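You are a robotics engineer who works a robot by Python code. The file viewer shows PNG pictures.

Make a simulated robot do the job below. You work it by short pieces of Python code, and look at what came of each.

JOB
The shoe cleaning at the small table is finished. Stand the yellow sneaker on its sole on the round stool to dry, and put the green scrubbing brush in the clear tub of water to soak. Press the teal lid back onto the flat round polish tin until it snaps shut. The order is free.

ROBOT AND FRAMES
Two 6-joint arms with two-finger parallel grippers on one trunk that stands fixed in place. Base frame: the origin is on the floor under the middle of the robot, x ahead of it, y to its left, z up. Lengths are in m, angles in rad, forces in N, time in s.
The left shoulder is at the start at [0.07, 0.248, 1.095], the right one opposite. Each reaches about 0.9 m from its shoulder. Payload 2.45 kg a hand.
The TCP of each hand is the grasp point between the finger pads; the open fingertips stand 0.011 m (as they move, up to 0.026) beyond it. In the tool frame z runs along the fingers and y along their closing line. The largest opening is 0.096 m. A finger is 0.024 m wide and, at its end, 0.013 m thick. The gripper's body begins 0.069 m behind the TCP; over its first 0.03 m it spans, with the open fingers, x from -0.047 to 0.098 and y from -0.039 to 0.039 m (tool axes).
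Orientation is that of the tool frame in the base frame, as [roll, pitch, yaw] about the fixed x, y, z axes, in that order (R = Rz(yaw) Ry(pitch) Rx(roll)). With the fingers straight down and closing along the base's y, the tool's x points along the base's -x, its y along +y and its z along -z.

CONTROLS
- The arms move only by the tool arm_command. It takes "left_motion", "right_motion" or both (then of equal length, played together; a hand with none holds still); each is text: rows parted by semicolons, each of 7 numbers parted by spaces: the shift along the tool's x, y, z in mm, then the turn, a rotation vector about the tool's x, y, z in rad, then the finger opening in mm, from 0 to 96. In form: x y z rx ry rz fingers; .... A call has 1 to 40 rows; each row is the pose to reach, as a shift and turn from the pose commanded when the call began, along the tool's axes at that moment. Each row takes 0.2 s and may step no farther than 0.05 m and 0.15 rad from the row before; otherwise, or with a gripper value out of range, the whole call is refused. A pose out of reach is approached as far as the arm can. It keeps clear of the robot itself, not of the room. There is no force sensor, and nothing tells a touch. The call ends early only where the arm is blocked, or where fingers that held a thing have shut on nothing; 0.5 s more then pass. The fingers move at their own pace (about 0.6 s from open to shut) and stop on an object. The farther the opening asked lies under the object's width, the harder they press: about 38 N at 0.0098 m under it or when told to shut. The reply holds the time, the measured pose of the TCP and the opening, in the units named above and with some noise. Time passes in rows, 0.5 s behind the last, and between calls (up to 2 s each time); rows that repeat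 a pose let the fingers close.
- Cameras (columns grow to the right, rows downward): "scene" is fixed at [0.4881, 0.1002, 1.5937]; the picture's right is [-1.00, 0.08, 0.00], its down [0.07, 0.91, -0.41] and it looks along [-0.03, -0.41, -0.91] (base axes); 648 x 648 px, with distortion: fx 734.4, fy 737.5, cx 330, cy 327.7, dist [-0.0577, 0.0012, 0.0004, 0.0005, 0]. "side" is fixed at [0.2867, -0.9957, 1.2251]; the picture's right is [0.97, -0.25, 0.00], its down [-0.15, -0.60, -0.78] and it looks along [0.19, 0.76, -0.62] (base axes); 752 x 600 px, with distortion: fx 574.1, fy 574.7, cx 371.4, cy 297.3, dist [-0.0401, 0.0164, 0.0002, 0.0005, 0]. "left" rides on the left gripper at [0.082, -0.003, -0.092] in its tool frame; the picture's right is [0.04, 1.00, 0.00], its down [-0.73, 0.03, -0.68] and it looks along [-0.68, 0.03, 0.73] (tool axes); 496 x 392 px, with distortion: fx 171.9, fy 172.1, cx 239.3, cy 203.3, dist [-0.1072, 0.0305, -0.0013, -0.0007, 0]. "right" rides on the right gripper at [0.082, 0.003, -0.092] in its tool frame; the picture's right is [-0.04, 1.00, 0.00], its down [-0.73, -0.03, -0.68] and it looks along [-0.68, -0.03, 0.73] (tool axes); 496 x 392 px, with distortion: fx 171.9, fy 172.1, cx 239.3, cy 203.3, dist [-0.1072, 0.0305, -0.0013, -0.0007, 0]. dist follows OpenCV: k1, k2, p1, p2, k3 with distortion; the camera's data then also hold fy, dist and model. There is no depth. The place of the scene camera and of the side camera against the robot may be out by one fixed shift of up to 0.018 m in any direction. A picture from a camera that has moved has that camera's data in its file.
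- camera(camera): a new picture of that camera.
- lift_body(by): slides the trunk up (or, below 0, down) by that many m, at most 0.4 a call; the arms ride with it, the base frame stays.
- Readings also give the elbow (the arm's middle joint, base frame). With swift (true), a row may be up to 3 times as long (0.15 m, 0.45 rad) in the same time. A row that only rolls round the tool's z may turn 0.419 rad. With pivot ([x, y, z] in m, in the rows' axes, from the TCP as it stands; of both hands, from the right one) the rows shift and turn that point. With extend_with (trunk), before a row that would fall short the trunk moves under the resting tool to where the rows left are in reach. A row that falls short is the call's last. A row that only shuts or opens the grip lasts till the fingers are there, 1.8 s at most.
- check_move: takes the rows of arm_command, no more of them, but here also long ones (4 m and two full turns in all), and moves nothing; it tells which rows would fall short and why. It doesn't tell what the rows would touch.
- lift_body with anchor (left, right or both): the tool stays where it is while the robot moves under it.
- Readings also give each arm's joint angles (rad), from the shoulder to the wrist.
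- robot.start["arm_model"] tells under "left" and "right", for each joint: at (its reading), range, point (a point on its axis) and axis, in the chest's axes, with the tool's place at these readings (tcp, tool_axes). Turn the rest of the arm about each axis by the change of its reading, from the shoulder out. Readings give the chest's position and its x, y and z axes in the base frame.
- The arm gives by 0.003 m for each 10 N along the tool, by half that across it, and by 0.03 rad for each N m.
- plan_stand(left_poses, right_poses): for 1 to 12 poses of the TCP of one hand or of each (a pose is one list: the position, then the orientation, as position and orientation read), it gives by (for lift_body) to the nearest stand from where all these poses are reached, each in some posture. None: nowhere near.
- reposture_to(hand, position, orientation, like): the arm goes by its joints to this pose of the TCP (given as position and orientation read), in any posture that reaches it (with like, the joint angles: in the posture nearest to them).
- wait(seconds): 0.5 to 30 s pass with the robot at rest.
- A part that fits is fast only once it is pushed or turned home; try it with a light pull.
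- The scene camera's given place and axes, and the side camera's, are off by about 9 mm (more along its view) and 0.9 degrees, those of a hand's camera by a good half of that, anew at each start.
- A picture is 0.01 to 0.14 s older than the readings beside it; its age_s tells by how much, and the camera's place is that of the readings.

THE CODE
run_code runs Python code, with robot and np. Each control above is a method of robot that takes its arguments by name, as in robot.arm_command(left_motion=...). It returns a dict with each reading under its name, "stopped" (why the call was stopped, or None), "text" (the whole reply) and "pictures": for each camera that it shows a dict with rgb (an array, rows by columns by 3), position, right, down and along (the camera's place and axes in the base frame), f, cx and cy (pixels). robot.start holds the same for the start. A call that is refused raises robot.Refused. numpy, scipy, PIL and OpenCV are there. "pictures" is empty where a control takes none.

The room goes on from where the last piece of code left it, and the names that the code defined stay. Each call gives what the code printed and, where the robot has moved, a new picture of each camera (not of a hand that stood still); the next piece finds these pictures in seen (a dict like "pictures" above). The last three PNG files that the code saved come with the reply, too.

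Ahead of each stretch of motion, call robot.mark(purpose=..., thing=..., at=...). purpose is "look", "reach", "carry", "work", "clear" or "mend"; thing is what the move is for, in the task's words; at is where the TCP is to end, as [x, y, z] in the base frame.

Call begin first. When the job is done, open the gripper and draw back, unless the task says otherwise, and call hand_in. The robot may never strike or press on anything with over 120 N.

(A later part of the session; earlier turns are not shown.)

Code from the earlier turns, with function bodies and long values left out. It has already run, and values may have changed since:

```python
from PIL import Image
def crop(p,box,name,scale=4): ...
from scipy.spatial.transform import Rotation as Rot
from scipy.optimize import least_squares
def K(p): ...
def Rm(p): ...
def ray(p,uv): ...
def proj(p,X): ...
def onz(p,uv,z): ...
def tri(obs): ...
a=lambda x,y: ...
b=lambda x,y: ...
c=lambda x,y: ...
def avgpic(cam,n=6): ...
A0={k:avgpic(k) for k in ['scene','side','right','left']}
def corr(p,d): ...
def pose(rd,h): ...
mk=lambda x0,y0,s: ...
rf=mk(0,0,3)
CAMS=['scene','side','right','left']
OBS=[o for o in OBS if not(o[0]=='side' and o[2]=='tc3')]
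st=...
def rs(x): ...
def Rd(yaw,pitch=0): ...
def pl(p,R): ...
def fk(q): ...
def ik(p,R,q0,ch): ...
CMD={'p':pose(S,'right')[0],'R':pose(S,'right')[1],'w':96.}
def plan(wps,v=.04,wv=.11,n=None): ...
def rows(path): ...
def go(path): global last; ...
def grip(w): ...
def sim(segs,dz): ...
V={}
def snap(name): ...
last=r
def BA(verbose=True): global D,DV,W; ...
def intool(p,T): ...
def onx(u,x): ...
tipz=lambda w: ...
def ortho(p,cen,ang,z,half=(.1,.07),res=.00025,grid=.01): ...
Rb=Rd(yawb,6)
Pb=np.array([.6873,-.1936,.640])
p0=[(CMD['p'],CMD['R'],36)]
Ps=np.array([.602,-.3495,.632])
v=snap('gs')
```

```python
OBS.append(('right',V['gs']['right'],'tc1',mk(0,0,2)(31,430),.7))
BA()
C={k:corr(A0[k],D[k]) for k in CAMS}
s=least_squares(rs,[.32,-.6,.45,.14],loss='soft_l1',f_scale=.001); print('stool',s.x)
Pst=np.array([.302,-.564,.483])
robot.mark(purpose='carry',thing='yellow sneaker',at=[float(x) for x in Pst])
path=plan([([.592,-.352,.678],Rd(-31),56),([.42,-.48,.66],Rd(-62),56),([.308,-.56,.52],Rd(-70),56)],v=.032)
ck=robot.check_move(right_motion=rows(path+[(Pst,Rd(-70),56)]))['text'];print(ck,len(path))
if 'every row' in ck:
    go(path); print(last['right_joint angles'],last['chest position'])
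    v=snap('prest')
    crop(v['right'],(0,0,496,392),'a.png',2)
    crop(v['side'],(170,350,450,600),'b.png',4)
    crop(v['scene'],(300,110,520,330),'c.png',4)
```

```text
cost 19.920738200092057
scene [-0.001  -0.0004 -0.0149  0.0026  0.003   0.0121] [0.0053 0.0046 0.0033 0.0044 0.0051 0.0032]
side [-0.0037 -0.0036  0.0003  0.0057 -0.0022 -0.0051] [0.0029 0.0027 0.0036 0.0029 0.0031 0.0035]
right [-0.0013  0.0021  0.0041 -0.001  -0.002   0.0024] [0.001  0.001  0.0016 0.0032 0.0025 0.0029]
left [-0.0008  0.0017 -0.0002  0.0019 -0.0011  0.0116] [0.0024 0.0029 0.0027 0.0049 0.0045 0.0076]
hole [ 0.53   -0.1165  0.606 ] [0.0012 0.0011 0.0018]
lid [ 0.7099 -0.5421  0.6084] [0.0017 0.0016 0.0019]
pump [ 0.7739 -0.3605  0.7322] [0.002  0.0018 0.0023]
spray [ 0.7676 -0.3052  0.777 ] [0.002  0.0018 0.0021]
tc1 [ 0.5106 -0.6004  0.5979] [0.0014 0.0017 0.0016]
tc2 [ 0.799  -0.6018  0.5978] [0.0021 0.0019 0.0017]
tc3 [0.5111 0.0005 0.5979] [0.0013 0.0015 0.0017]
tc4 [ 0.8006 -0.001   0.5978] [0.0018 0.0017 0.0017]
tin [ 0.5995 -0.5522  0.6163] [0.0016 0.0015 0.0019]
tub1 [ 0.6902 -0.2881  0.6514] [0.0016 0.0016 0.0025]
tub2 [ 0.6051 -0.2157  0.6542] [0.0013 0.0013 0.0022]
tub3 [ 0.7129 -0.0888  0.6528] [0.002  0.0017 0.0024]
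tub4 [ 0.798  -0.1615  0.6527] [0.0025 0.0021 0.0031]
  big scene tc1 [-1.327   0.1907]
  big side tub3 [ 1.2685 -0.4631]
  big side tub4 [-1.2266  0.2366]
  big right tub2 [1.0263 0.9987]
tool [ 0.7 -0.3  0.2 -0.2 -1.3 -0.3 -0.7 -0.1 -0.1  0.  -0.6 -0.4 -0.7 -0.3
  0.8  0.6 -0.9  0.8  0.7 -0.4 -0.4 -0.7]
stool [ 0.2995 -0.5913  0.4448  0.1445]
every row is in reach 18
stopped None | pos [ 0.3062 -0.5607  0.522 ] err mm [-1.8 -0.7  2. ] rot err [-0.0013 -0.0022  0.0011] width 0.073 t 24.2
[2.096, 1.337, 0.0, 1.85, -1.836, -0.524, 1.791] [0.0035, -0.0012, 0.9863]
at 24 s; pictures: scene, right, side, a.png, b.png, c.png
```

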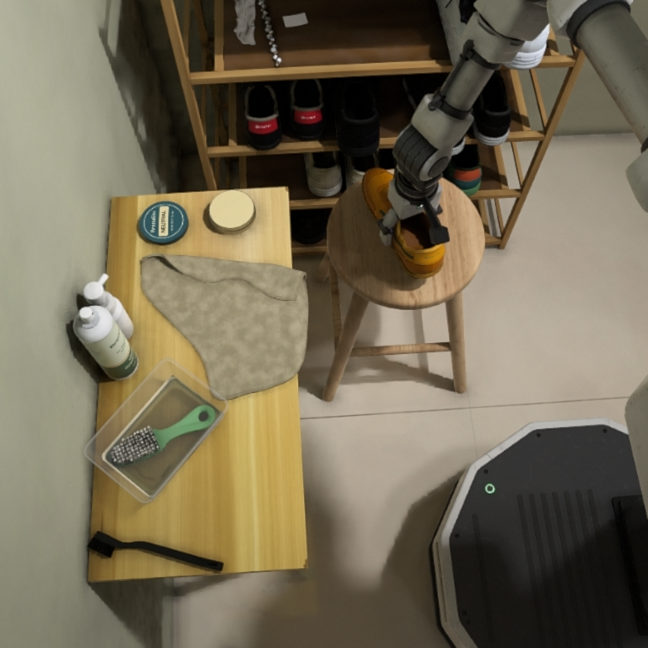

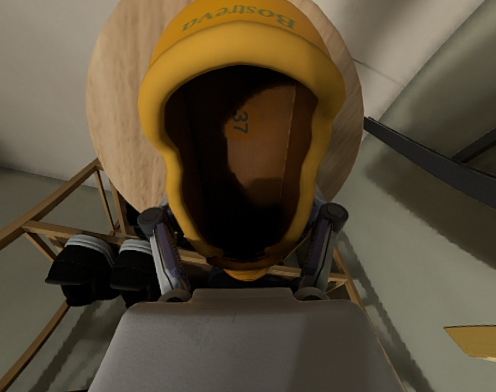

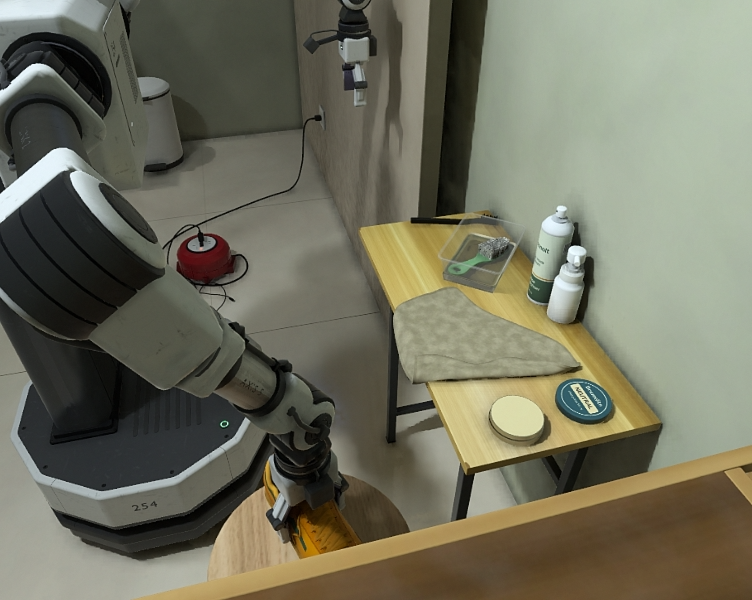

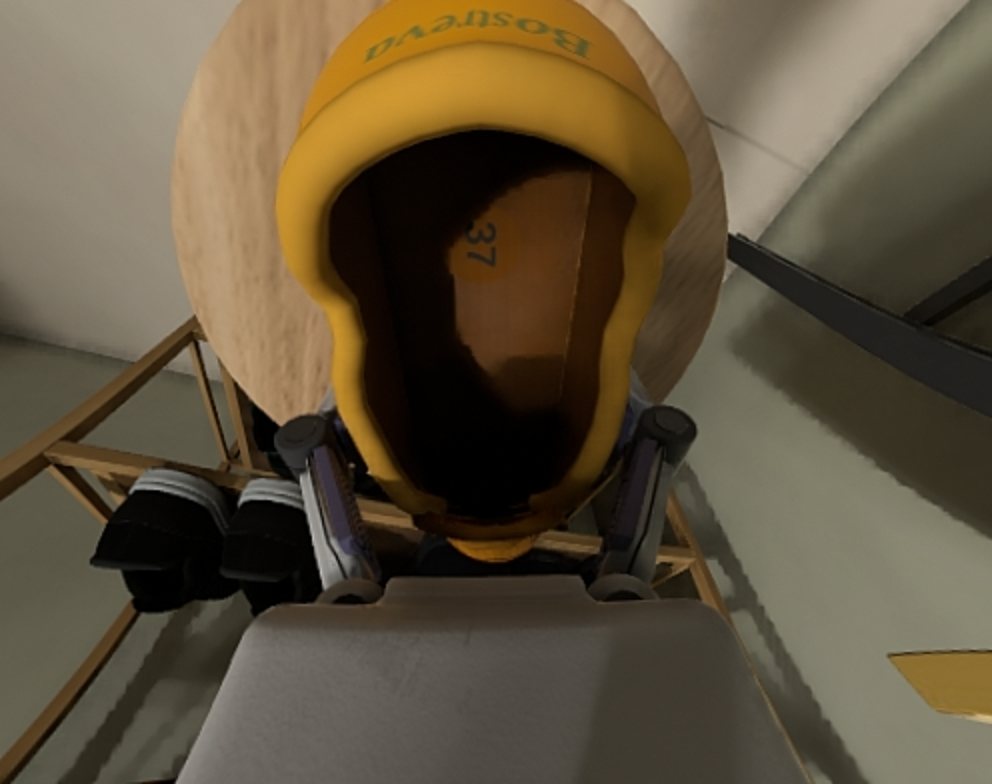

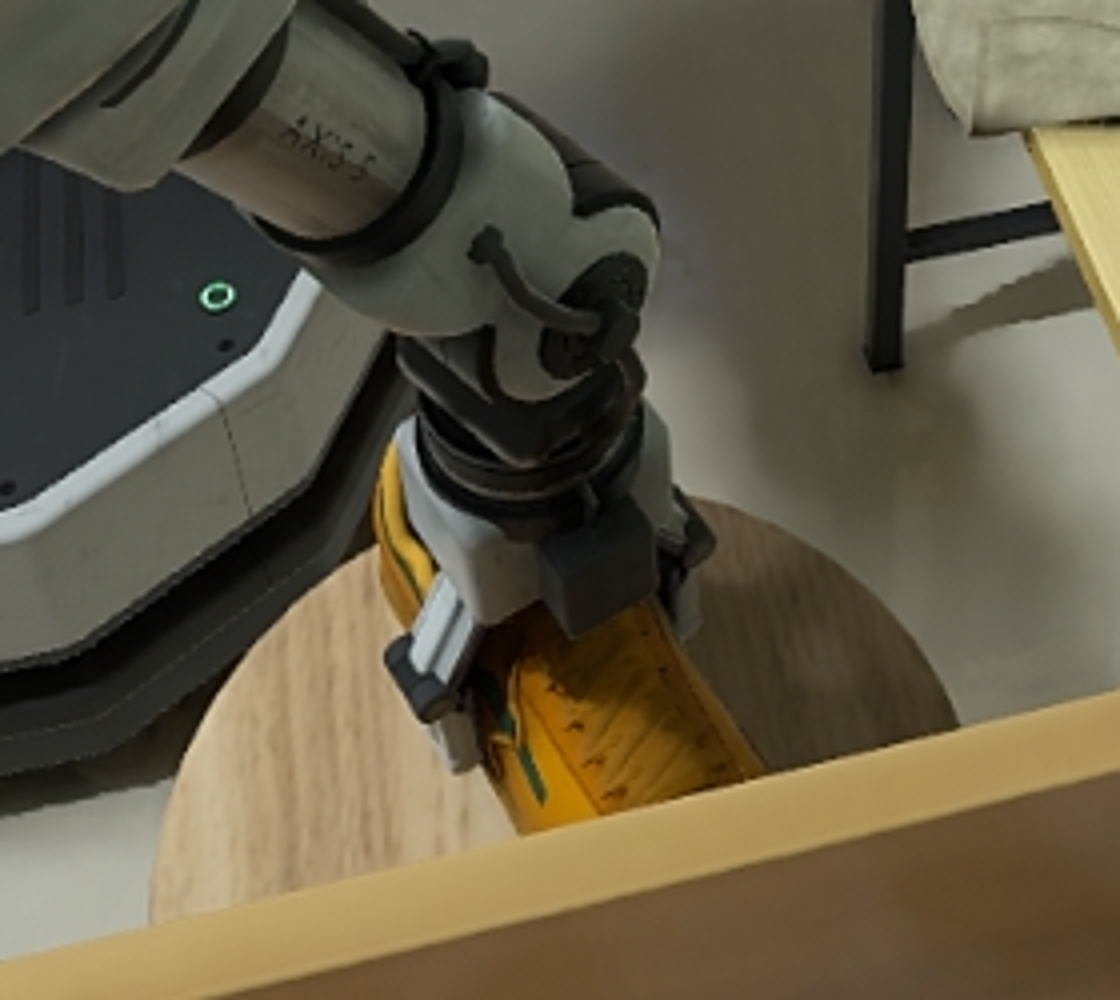

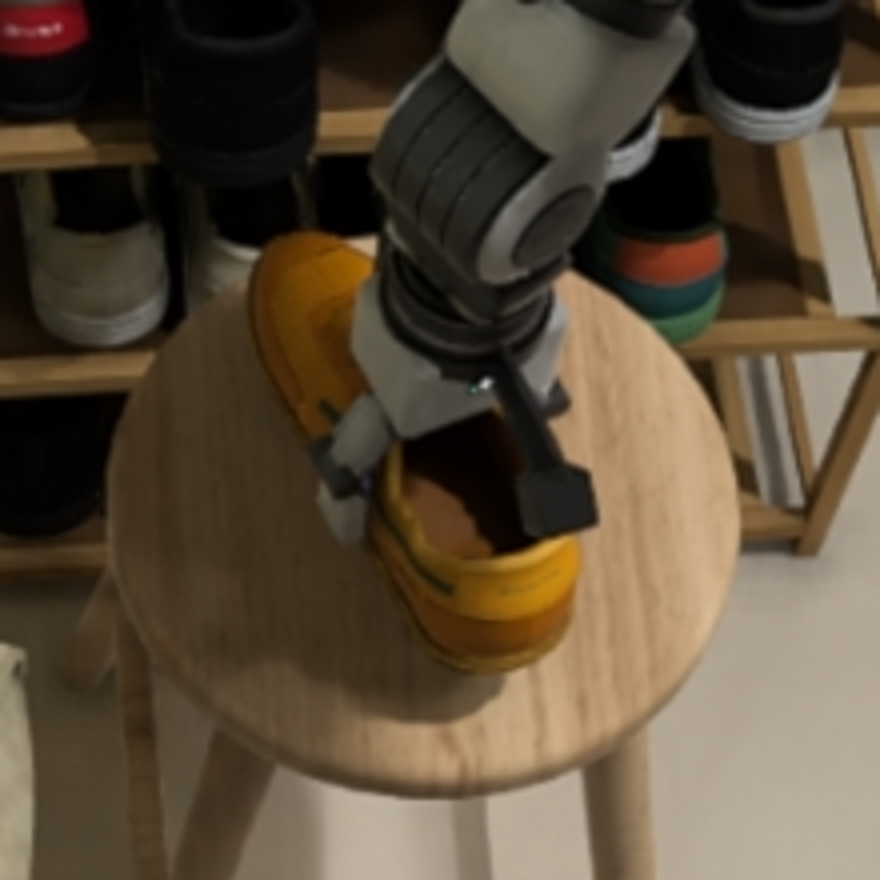

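```python
C['near']=corr(V['prest']['right'],D['right']); h2=mk(0,0,2)
st=[x for x in st if x[0]!='near']+[('near',h2(*u)) for u in[(240,2),(195,80),(171,200),(200,325),(278,423),(622,2),(685,85),(728,240),(700,345),(664,400)]]
s=least_squares(rs,[.32,-.6,.45,.14],loss='soft_l1',f_scale=.001); print('stool',s.x,s.fun.round(4))
if abs(s.x[2]-.446)<.004:
    Pst=np.array([.298,-.565,.482])
    robot.mark(purpose='carry',thing='yellow sneaker',at=[float(x) for x in Pst])
    go(plan([(Pst,Rd(-70),56)],n=6)); print(last['right_joint angles'])
    v=snap('onst')
    crop(v['right'],(0,0,496,392),'a.png',2)
    crop(v['side'],(170,350,450,600),'b.png',4)
    crop(v['scene'],(300,110,520,330),'c.png',4)
```

```text
stool [ 0.2994 -0.5909  0.4458  0.1444] [ 0.0007  0.0007  0.0035  0.0007 -0.0009 -0.0003  0.0004 -0.0008 -0.0007
 -0.0004 -0.0007 -0.0075 -0.0006  0.003  -0.0009  0.0006 -0.0036 -0.0011
  0.0004  0.0006 -0.0001  0.0002  0.0004  0.      0.0005 -0.0001  0.0013
 -0.0001  0.0001]
stopped None | pos [ 0.2969 -0.5657  0.4805] err mm [-1.1 -0.7 -1.5] rot err [-0.0013 -0.0022  0.0011] width 0.073 t 26.5
[1.822, 1.145, 0.0, 1.765, -1.955, -0.243, 2.051]
at 27 s; pictures: scene, right, side, a.png, b.png, c.png
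```

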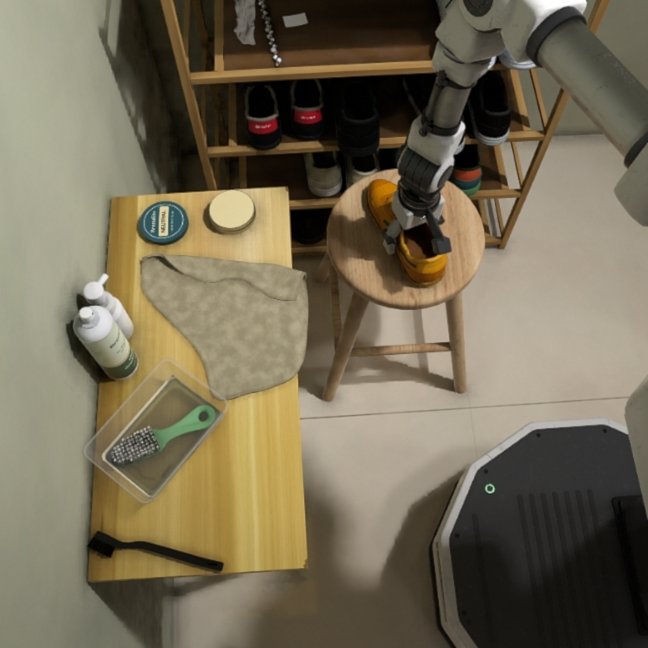

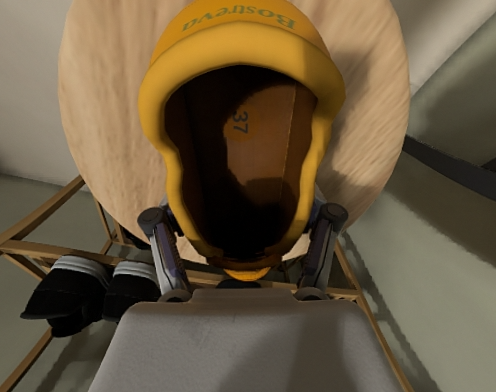

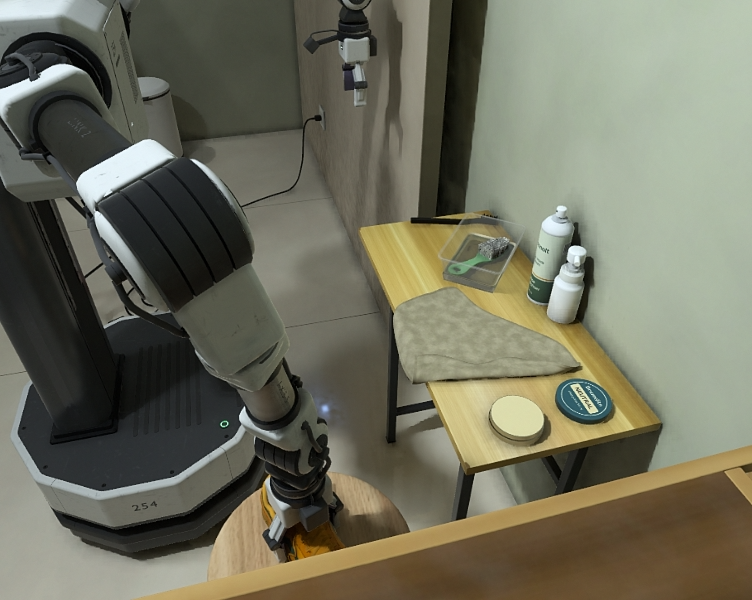

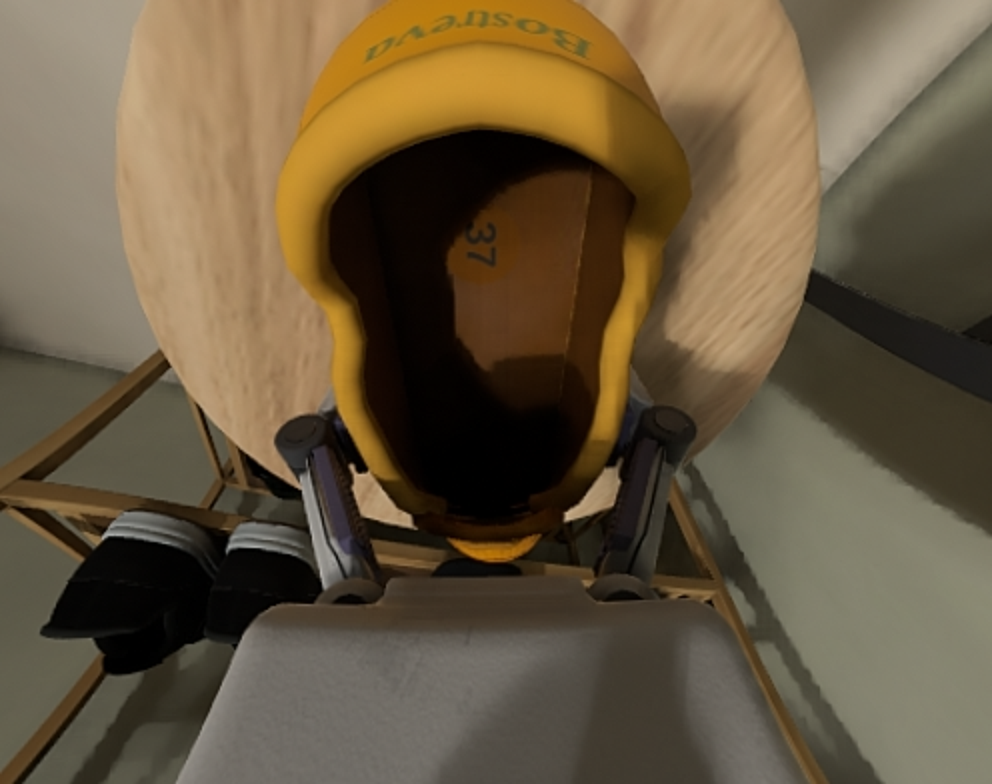

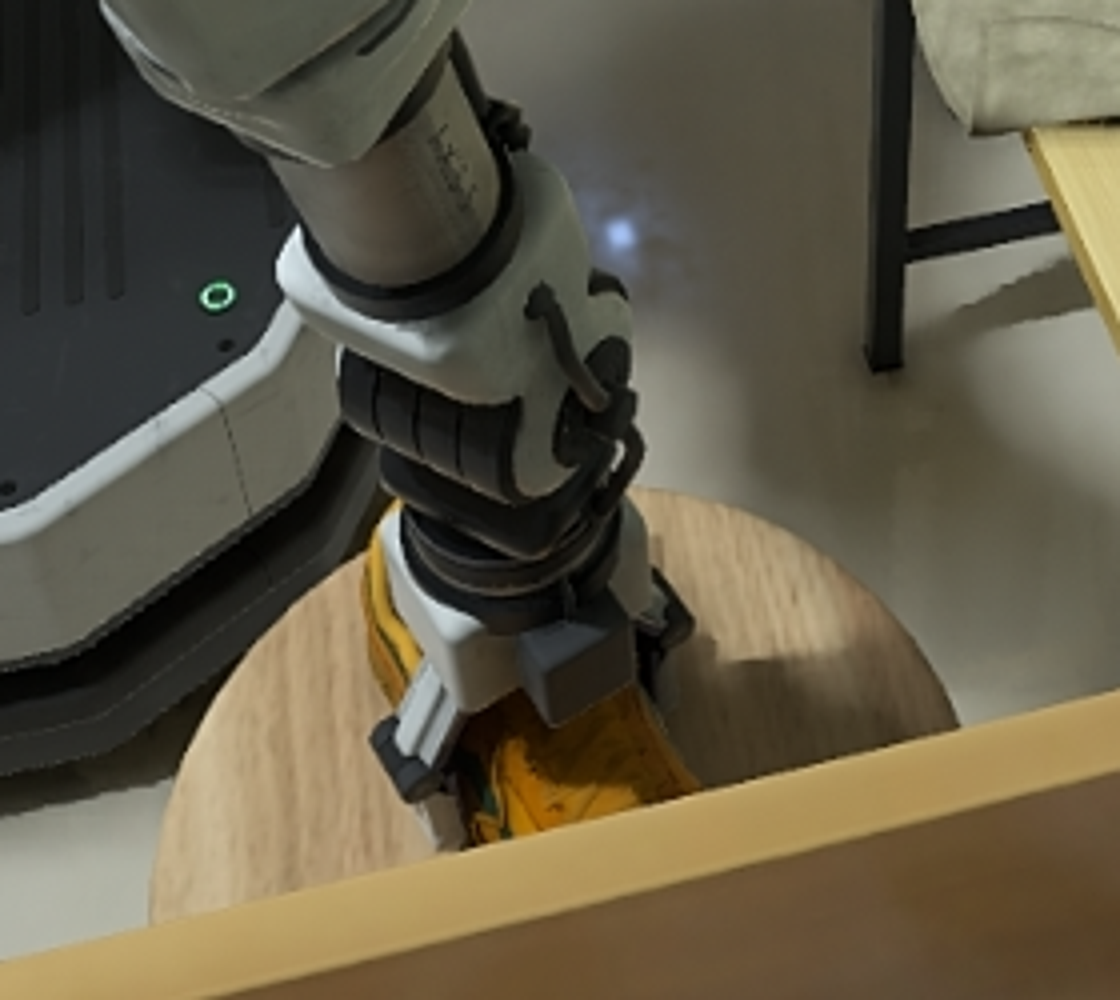

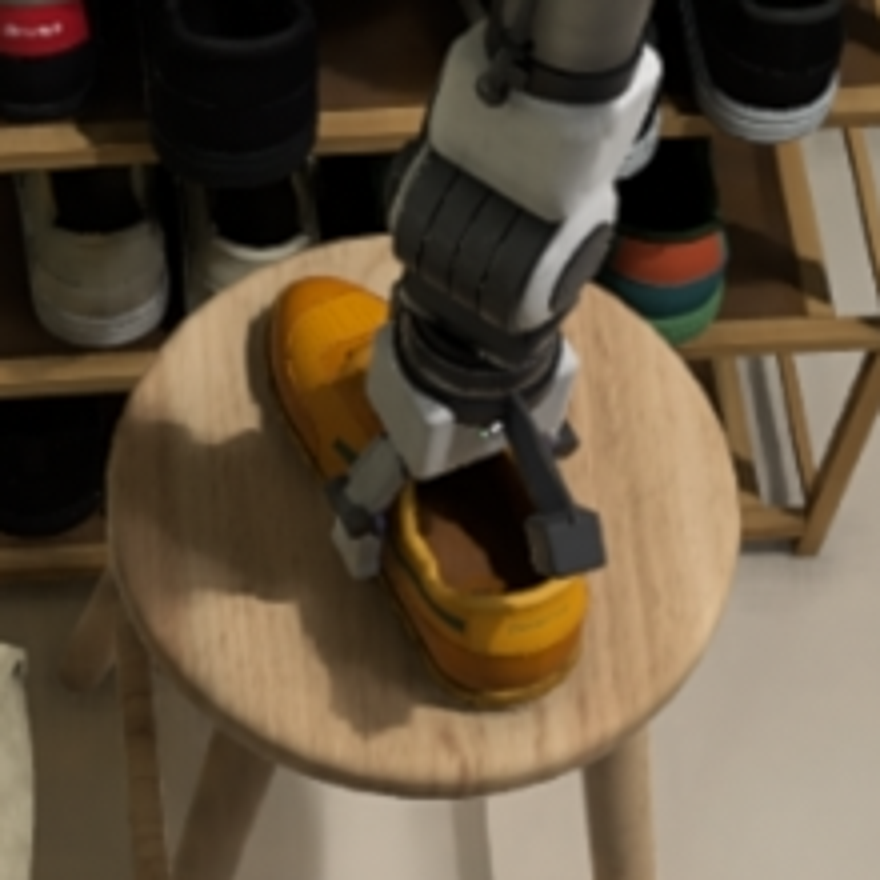

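```python
Cs=corr(V['onst']['scene'],D['scene']);Cd=corr(V['onst']['side'],D['side']);Cg=corr(V['gs']['right'],D['right']+DV[id(V['gs']['right'])])
Image.fromarray(np.vstack([np.hstack([ortho(p,W[k],0,W[k][2],half=(.055,.055),res=.0002) for p in(Cs,Cd)]) for k in('lid','tin')])).save('a.png')
crop(Cd,(480,370,625,455),'b.png',10)
crop(Cg,(60,210,160,280),'c.png',12)
```

```text
at 27 s; pictures: a.png, b.png, c.png
```

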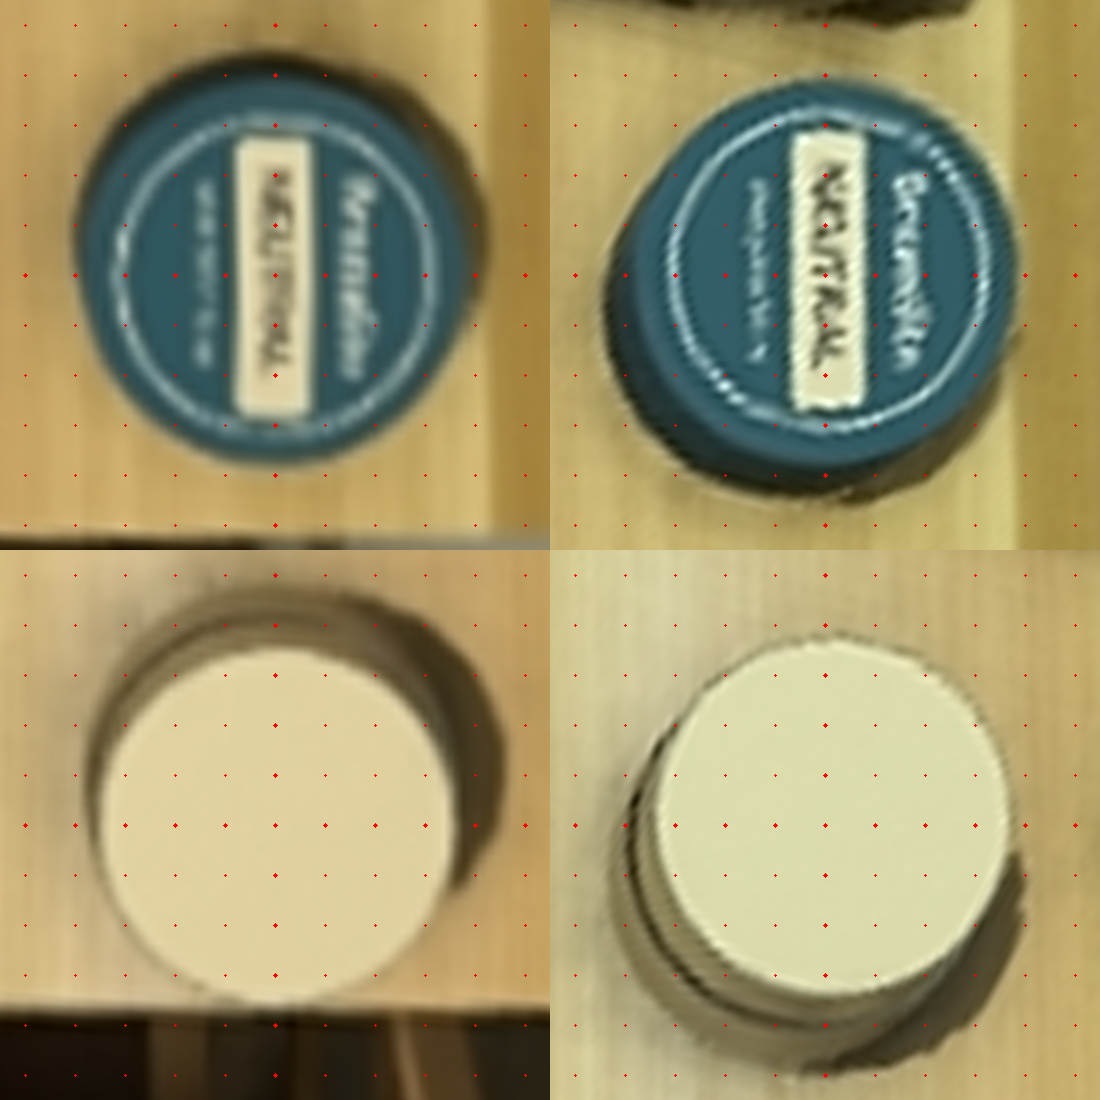

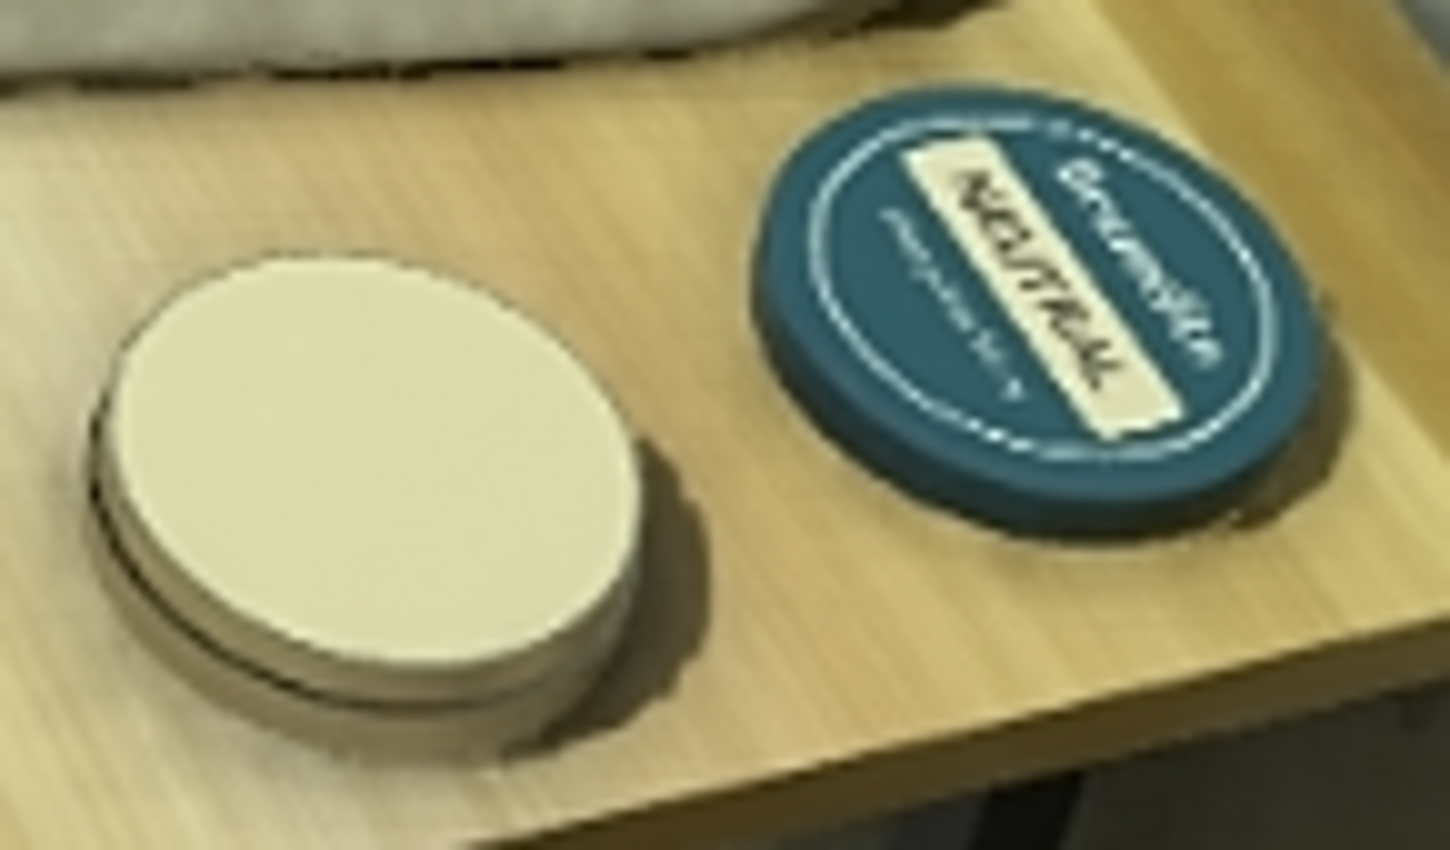

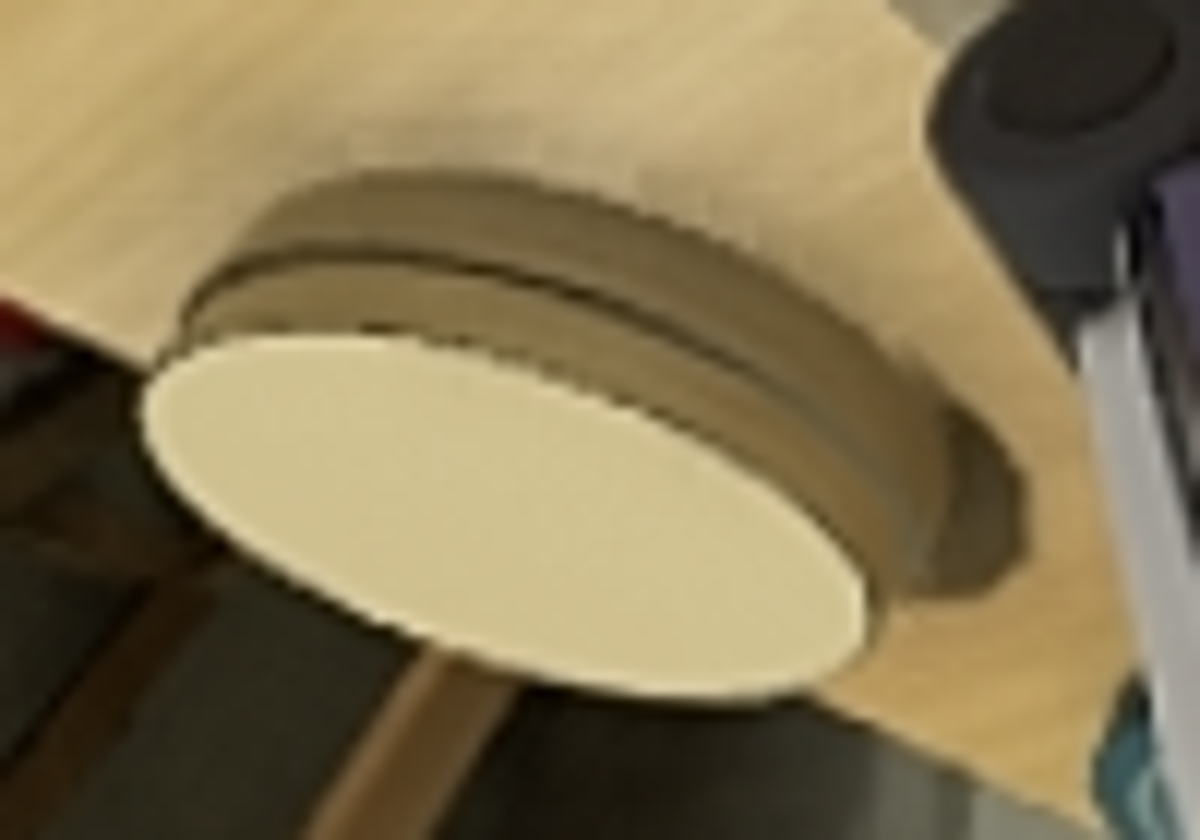

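```python
def jsim(path):
    ch=np.array(last['chest position']);q=np.array(last['right_joint angles'])
    for p,R,w in path:
        q,e,el=ik(p,R,q,ch);print(p,q.round(2),round(e,4),el.round(2))
Rl=Rd(-30,-12); lidc=np.array([.710,-.5418])
Pl=np.r_[lidc-(Rl@[.003,0,.015])[:2],.6195]; print(Pl)
pre=Pl+[-.004,.002,.05]
wps=[([.310,-.595,.538],Rd(-70),96),([.44,-.58,.645],Rd(-52,-4),94),([.57,-.555,.678],Rd(-36,-9),90),(pre,Rl,89)]
path=plan(wps); jsim(path+[(Pl,Rl,89)])
print(robot.check_move(right_motion=rows(path+[(Pl,Rl,89)]))['text'])
```

```text
[ 0.7098 -0.5417  0.6195]
[ 0.299 -0.574  0.495] [ 1.88  1.19  0.    1.75 -1.77 -0.3   1.82] 0.0 [ 0.21 -0.6   1.  ]
[ 0.3042 -0.5898  0.5201] [ 2.09  1.36  0.    1.75 -1.68 -0.51  1.59] 0.0 [ 0.15 -0.62  1.  ]
[ 0.3144 -0.5949  0.5476] [ 2.38  1.57  0.    1.77 -1.75 -0.84  1.48] 0.0036 [ 0.09 -0.62  0.97]
[ 0.3339 -0.5932  0.5741] [ 2.48  1.57  0.    1.78 -1.73 -0.94  1.44] 0.0057 [ 0.09 -0.62  0.97]
[ 0.3616 -0.5902  0.5992] [ 2.55  1.55  0.    1.79 -1.72 -0.99  1.39] 0.0 [ 0.1  -0.62  0.98]
[ 0.3937 -0.5862  0.6214] [ 2.39  1.28  0.    1.77 -1.52 -0.77  1.33] 0.0 [ 0.17 -0.61  1.05]
[ 0.4265 -0.5819  0.6391] [ 2.33  1.12  0.    1.72 -1.37 -0.68  1.22] 0.0 [ 0.21 -0.59  1.08]
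[ 0.4574 -0.5772  0.6519] [ 2.28  1.    0.    1.67 -1.23 -0.62  1.1 ] 0.0 [ 0.24 -0.56  1.1 ]
[ 0.4903 -0.5705  0.6635] [ 2.23  0.9   0.    1.61 -1.08 -0.57  0.96] 0.0 [ 0.27 -0.54  1.11]
[ 0.5246 -0.5632  0.6728] [ 2.19  0.8   0.    1.54 -0.92 -0.54  0.8 ] 0.0 [ 0.3  -0.52  1.11]
[ 0.5593 -0.5566  0.6777] [ 2.13  0.71  0.    1.45 -0.75 -0.53  0.63] 0.0 [ 0.33 -0.49  1.11]
[ 0.5937 -0.5517  0.678 ] [ 2.06  0.63  0.    1.33 -0.56 -0.54  0.48] 0.0 [ 0.35 -0.47  1.1 ]
[ 0.6283 -0.5473  0.6773] [ 1.98  0.56  0.    1.19 -0.4  -0.59  0.34] 0.0 [ 0.37 -0.45  1.09]
[ 0.6634 -0.5435  0.6752] [ 1.88  0.5   0.    1.01 -0.26 -0.66  0.23] 0.0 [ 0.39 -0.43  1.06]
[ 0.6916 -0.5408  0.6719] [ 1.79  0.46  0.    0.82 -0.16 -0.75  0.17] 0.0 [ 0.41 -0.41  1.03]
[ 0.7058 -0.5397  0.6695] [ 1.72  0.44  0.    0.7  -0.11 -0.81  0.15] 0.0 [ 0.41 -0.41  1.01]
[ 0.7098 -0.5417  0.6195] [ 1.54  0.42  0.    0.49 -0.01 -0.85  0.11] 0.0 [ 0.41 -0.4   0.95]
right hand would fall short: row 3, 4, 5 (row 3: the arm can't take that pose from this posture; short by 0.021 m and 0.0 rad; another posture of the arm reaches the last pose; with extend_with the robot looks for a place from which the rows are in reach)
at 27 s; pictures: scene, side
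```

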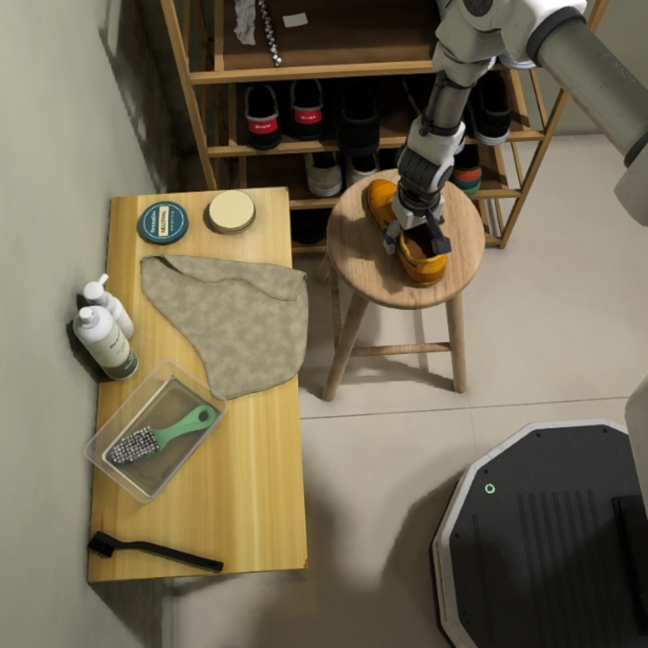

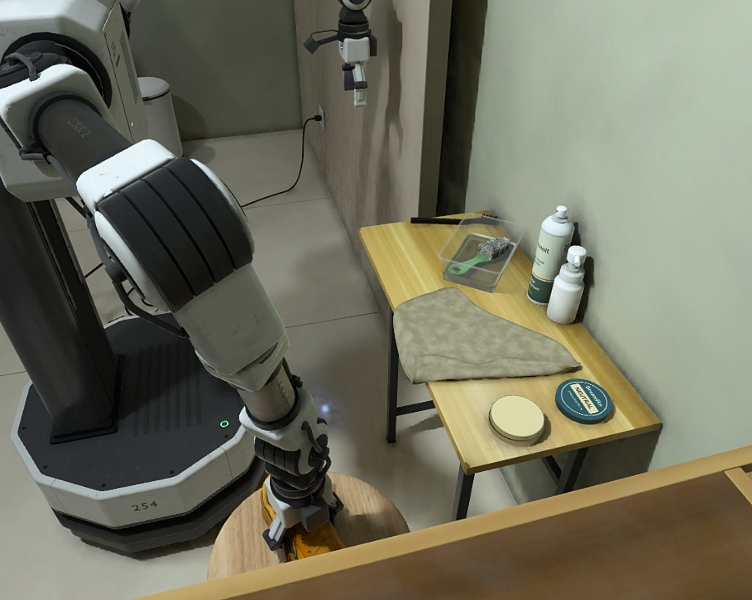

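```python
Ry=lambda d:Rot.from_euler('y',np.radians(d)).as_matrix()
sv=dict(CMD); CMD['w']=96
up=np.array([.307,-.588,.545])
pa=[(CMD['p'],CMD['R'],96)]+plan([(up,Ry(9)@Rd(-70),96)],n=4)
CMD['p'],CMD['R']=pa[-1][0],pa[-1][1]
pb=plan([([.43,-.578,.635],Ry(2)@Rd(-53),94),([.57,-.555,.678],Rd(-37,-7),90),(pre,Rl,89)])
CMD.update(sv)
jsim(pa+pb)
ck=robot.check_move(right_motion=rows(pa+pb+[(Pl,Rl,89)]))['text'];print(ck)
if 'every row' in ck:
    robot.mark(purpose='clear',thing='yellow sneaker',at=[float(x) for x in up])
    go(pa)
    if last['stopped'] is None:
        robot.mark(purpose='reach',thing='teal lid',at=[float(x) for x in Pl])
        go(pb); v=snap('prel')
        crop(v['right'],(0,0,496,392),'a.png',3)
        crop(v['side'],(460,280,680,480),'b.png',5)
        crop(v['scene'],(300,110,520,330),'c.png',4)
```

```text
[ 0.298 -0.565  0.482] [ 1.8   1.12  0.    1.75 -1.9  -0.22  2.03] 0.0 [ 0.24 -0.59  0.99]
[ 0.2995 -0.5688  0.4925] [ 1.85  1.15  0.    1.75 -1.72 -0.28  1.82] 0.0 [ 0.23 -0.59  1.  ]
[ 0.3025 -0.5765  0.5135] [ 1.96  1.2   0.    1.75 -1.55 -0.44  1.61] 0.0 [ 0.21 -0.6   1.01]
[ 0.3055 -0.5842  0.5345] [ 2.06  1.25  0.    1.74 -1.48 -0.59  1.51] 0.0 [ 0.19 -0.6   1.02]
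[ 0.307 -0.588  0.545] [ 2.11  1.26  0.    1.73 -1.46 -0.66  1.47] 0.0 [ 0.18 -0.61  1.02]
[ 0.3175 -0.5876  0.5553] [ 2.15  1.27  0.    1.73 -1.45 -0.7   1.43] 0.0 [ 0.18 -0.61  1.02]
[ 0.339  -0.5865  0.575 ] [ 2.22  1.26  0.    1.73 -1.42 -0.73  1.36] 0.0 [ 0.18 -0.61  1.03]
[ 0.367  -0.5843  0.5975] [ 2.26  1.21  0.    1.72 -1.35 -0.74  1.27] 0.0 [ 0.19 -0.6   1.05]
[ 0.3961 -0.5815  0.6171] [ 2.26  1.14  0.    1.69 -1.25 -0.71  1.16] 0.0 [ 0.21 -0.59  1.07]
[ 0.4262 -0.5784  0.6333] [ 2.25  1.05  0.    1.65 -1.13 -0.68  1.04] 0.0 [ 0.24 -0.57  1.08]
[ 0.4576 -0.5743  0.6473] [ 2.22  0.96  0.    1.6  -1.01 -0.65  0.92] 0.0 [ 0.26 -0.55  1.09]
[ 0.4907 -0.5686  0.6609] [ 2.2   0.87  0.    1.55 -0.9  -0.62  0.81] 0.0 [ 0.28 -0.53  1.11]
[ 0.5246 -0.5623  0.6718] [ 2.16  0.78  0.    1.49 -0.79 -0.59  0.69] 0.0 [ 0.31 -0.51  1.11]
[ 0.559  -0.5566  0.6776] [ 2.11  0.7   0.    1.41 -0.66 -0.58  0.57] 0.0 [ 0.33 -0.49  1.11]
[ 0.5933 -0.552   0.678 ] [ 2.04  0.63  0.    1.3  -0.51 -0.58  0.45] 0.0 [ 0.35 -0.47  1.1 ]
[ 0.628  -0.5477  0.6773] [ 1.97  0.56  0.    1.16 -0.38 -0.62  0.33] 0.0 [ 0.37 -0.45  1.08]
[ 0.6631 -0.5439  0.6752] [ 1.88  0.5   0.    1.   -0.25 -0.68  0.23] 0.0 [ 0.39 -0.43  1.06]
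[ 0.6915 -0.541   0.6719] [ 1.78  0.46  0.    0.82 -0.16 -0.75  0.17] 0.0 [ 0.41 -0.42  1.03]
[ 0.7058 -0.5397  0.6695] [ 1.72  0.44  0.    0.7  -0.11 -0.81  0.15] 0.0 [ 0.41 -0.41  1.01]
every row is in reach
stopped None | pos [ 0.3051 -0.5861  0.5451] err mm [-1.9  1.9  0.1] rot err [-0.0014 -0.0007  0.0041] width 0.0956 t 28.5
stopped None | pos [ 0.7058 -0.539   0.6729] err mm [-0.   0.7  3.4] rot err [-0.0001  0.0006  0.0009] width 0.0883 t 32.0
at 32 s; pictures: scene, right, side, a.png, b.png, c.png
```

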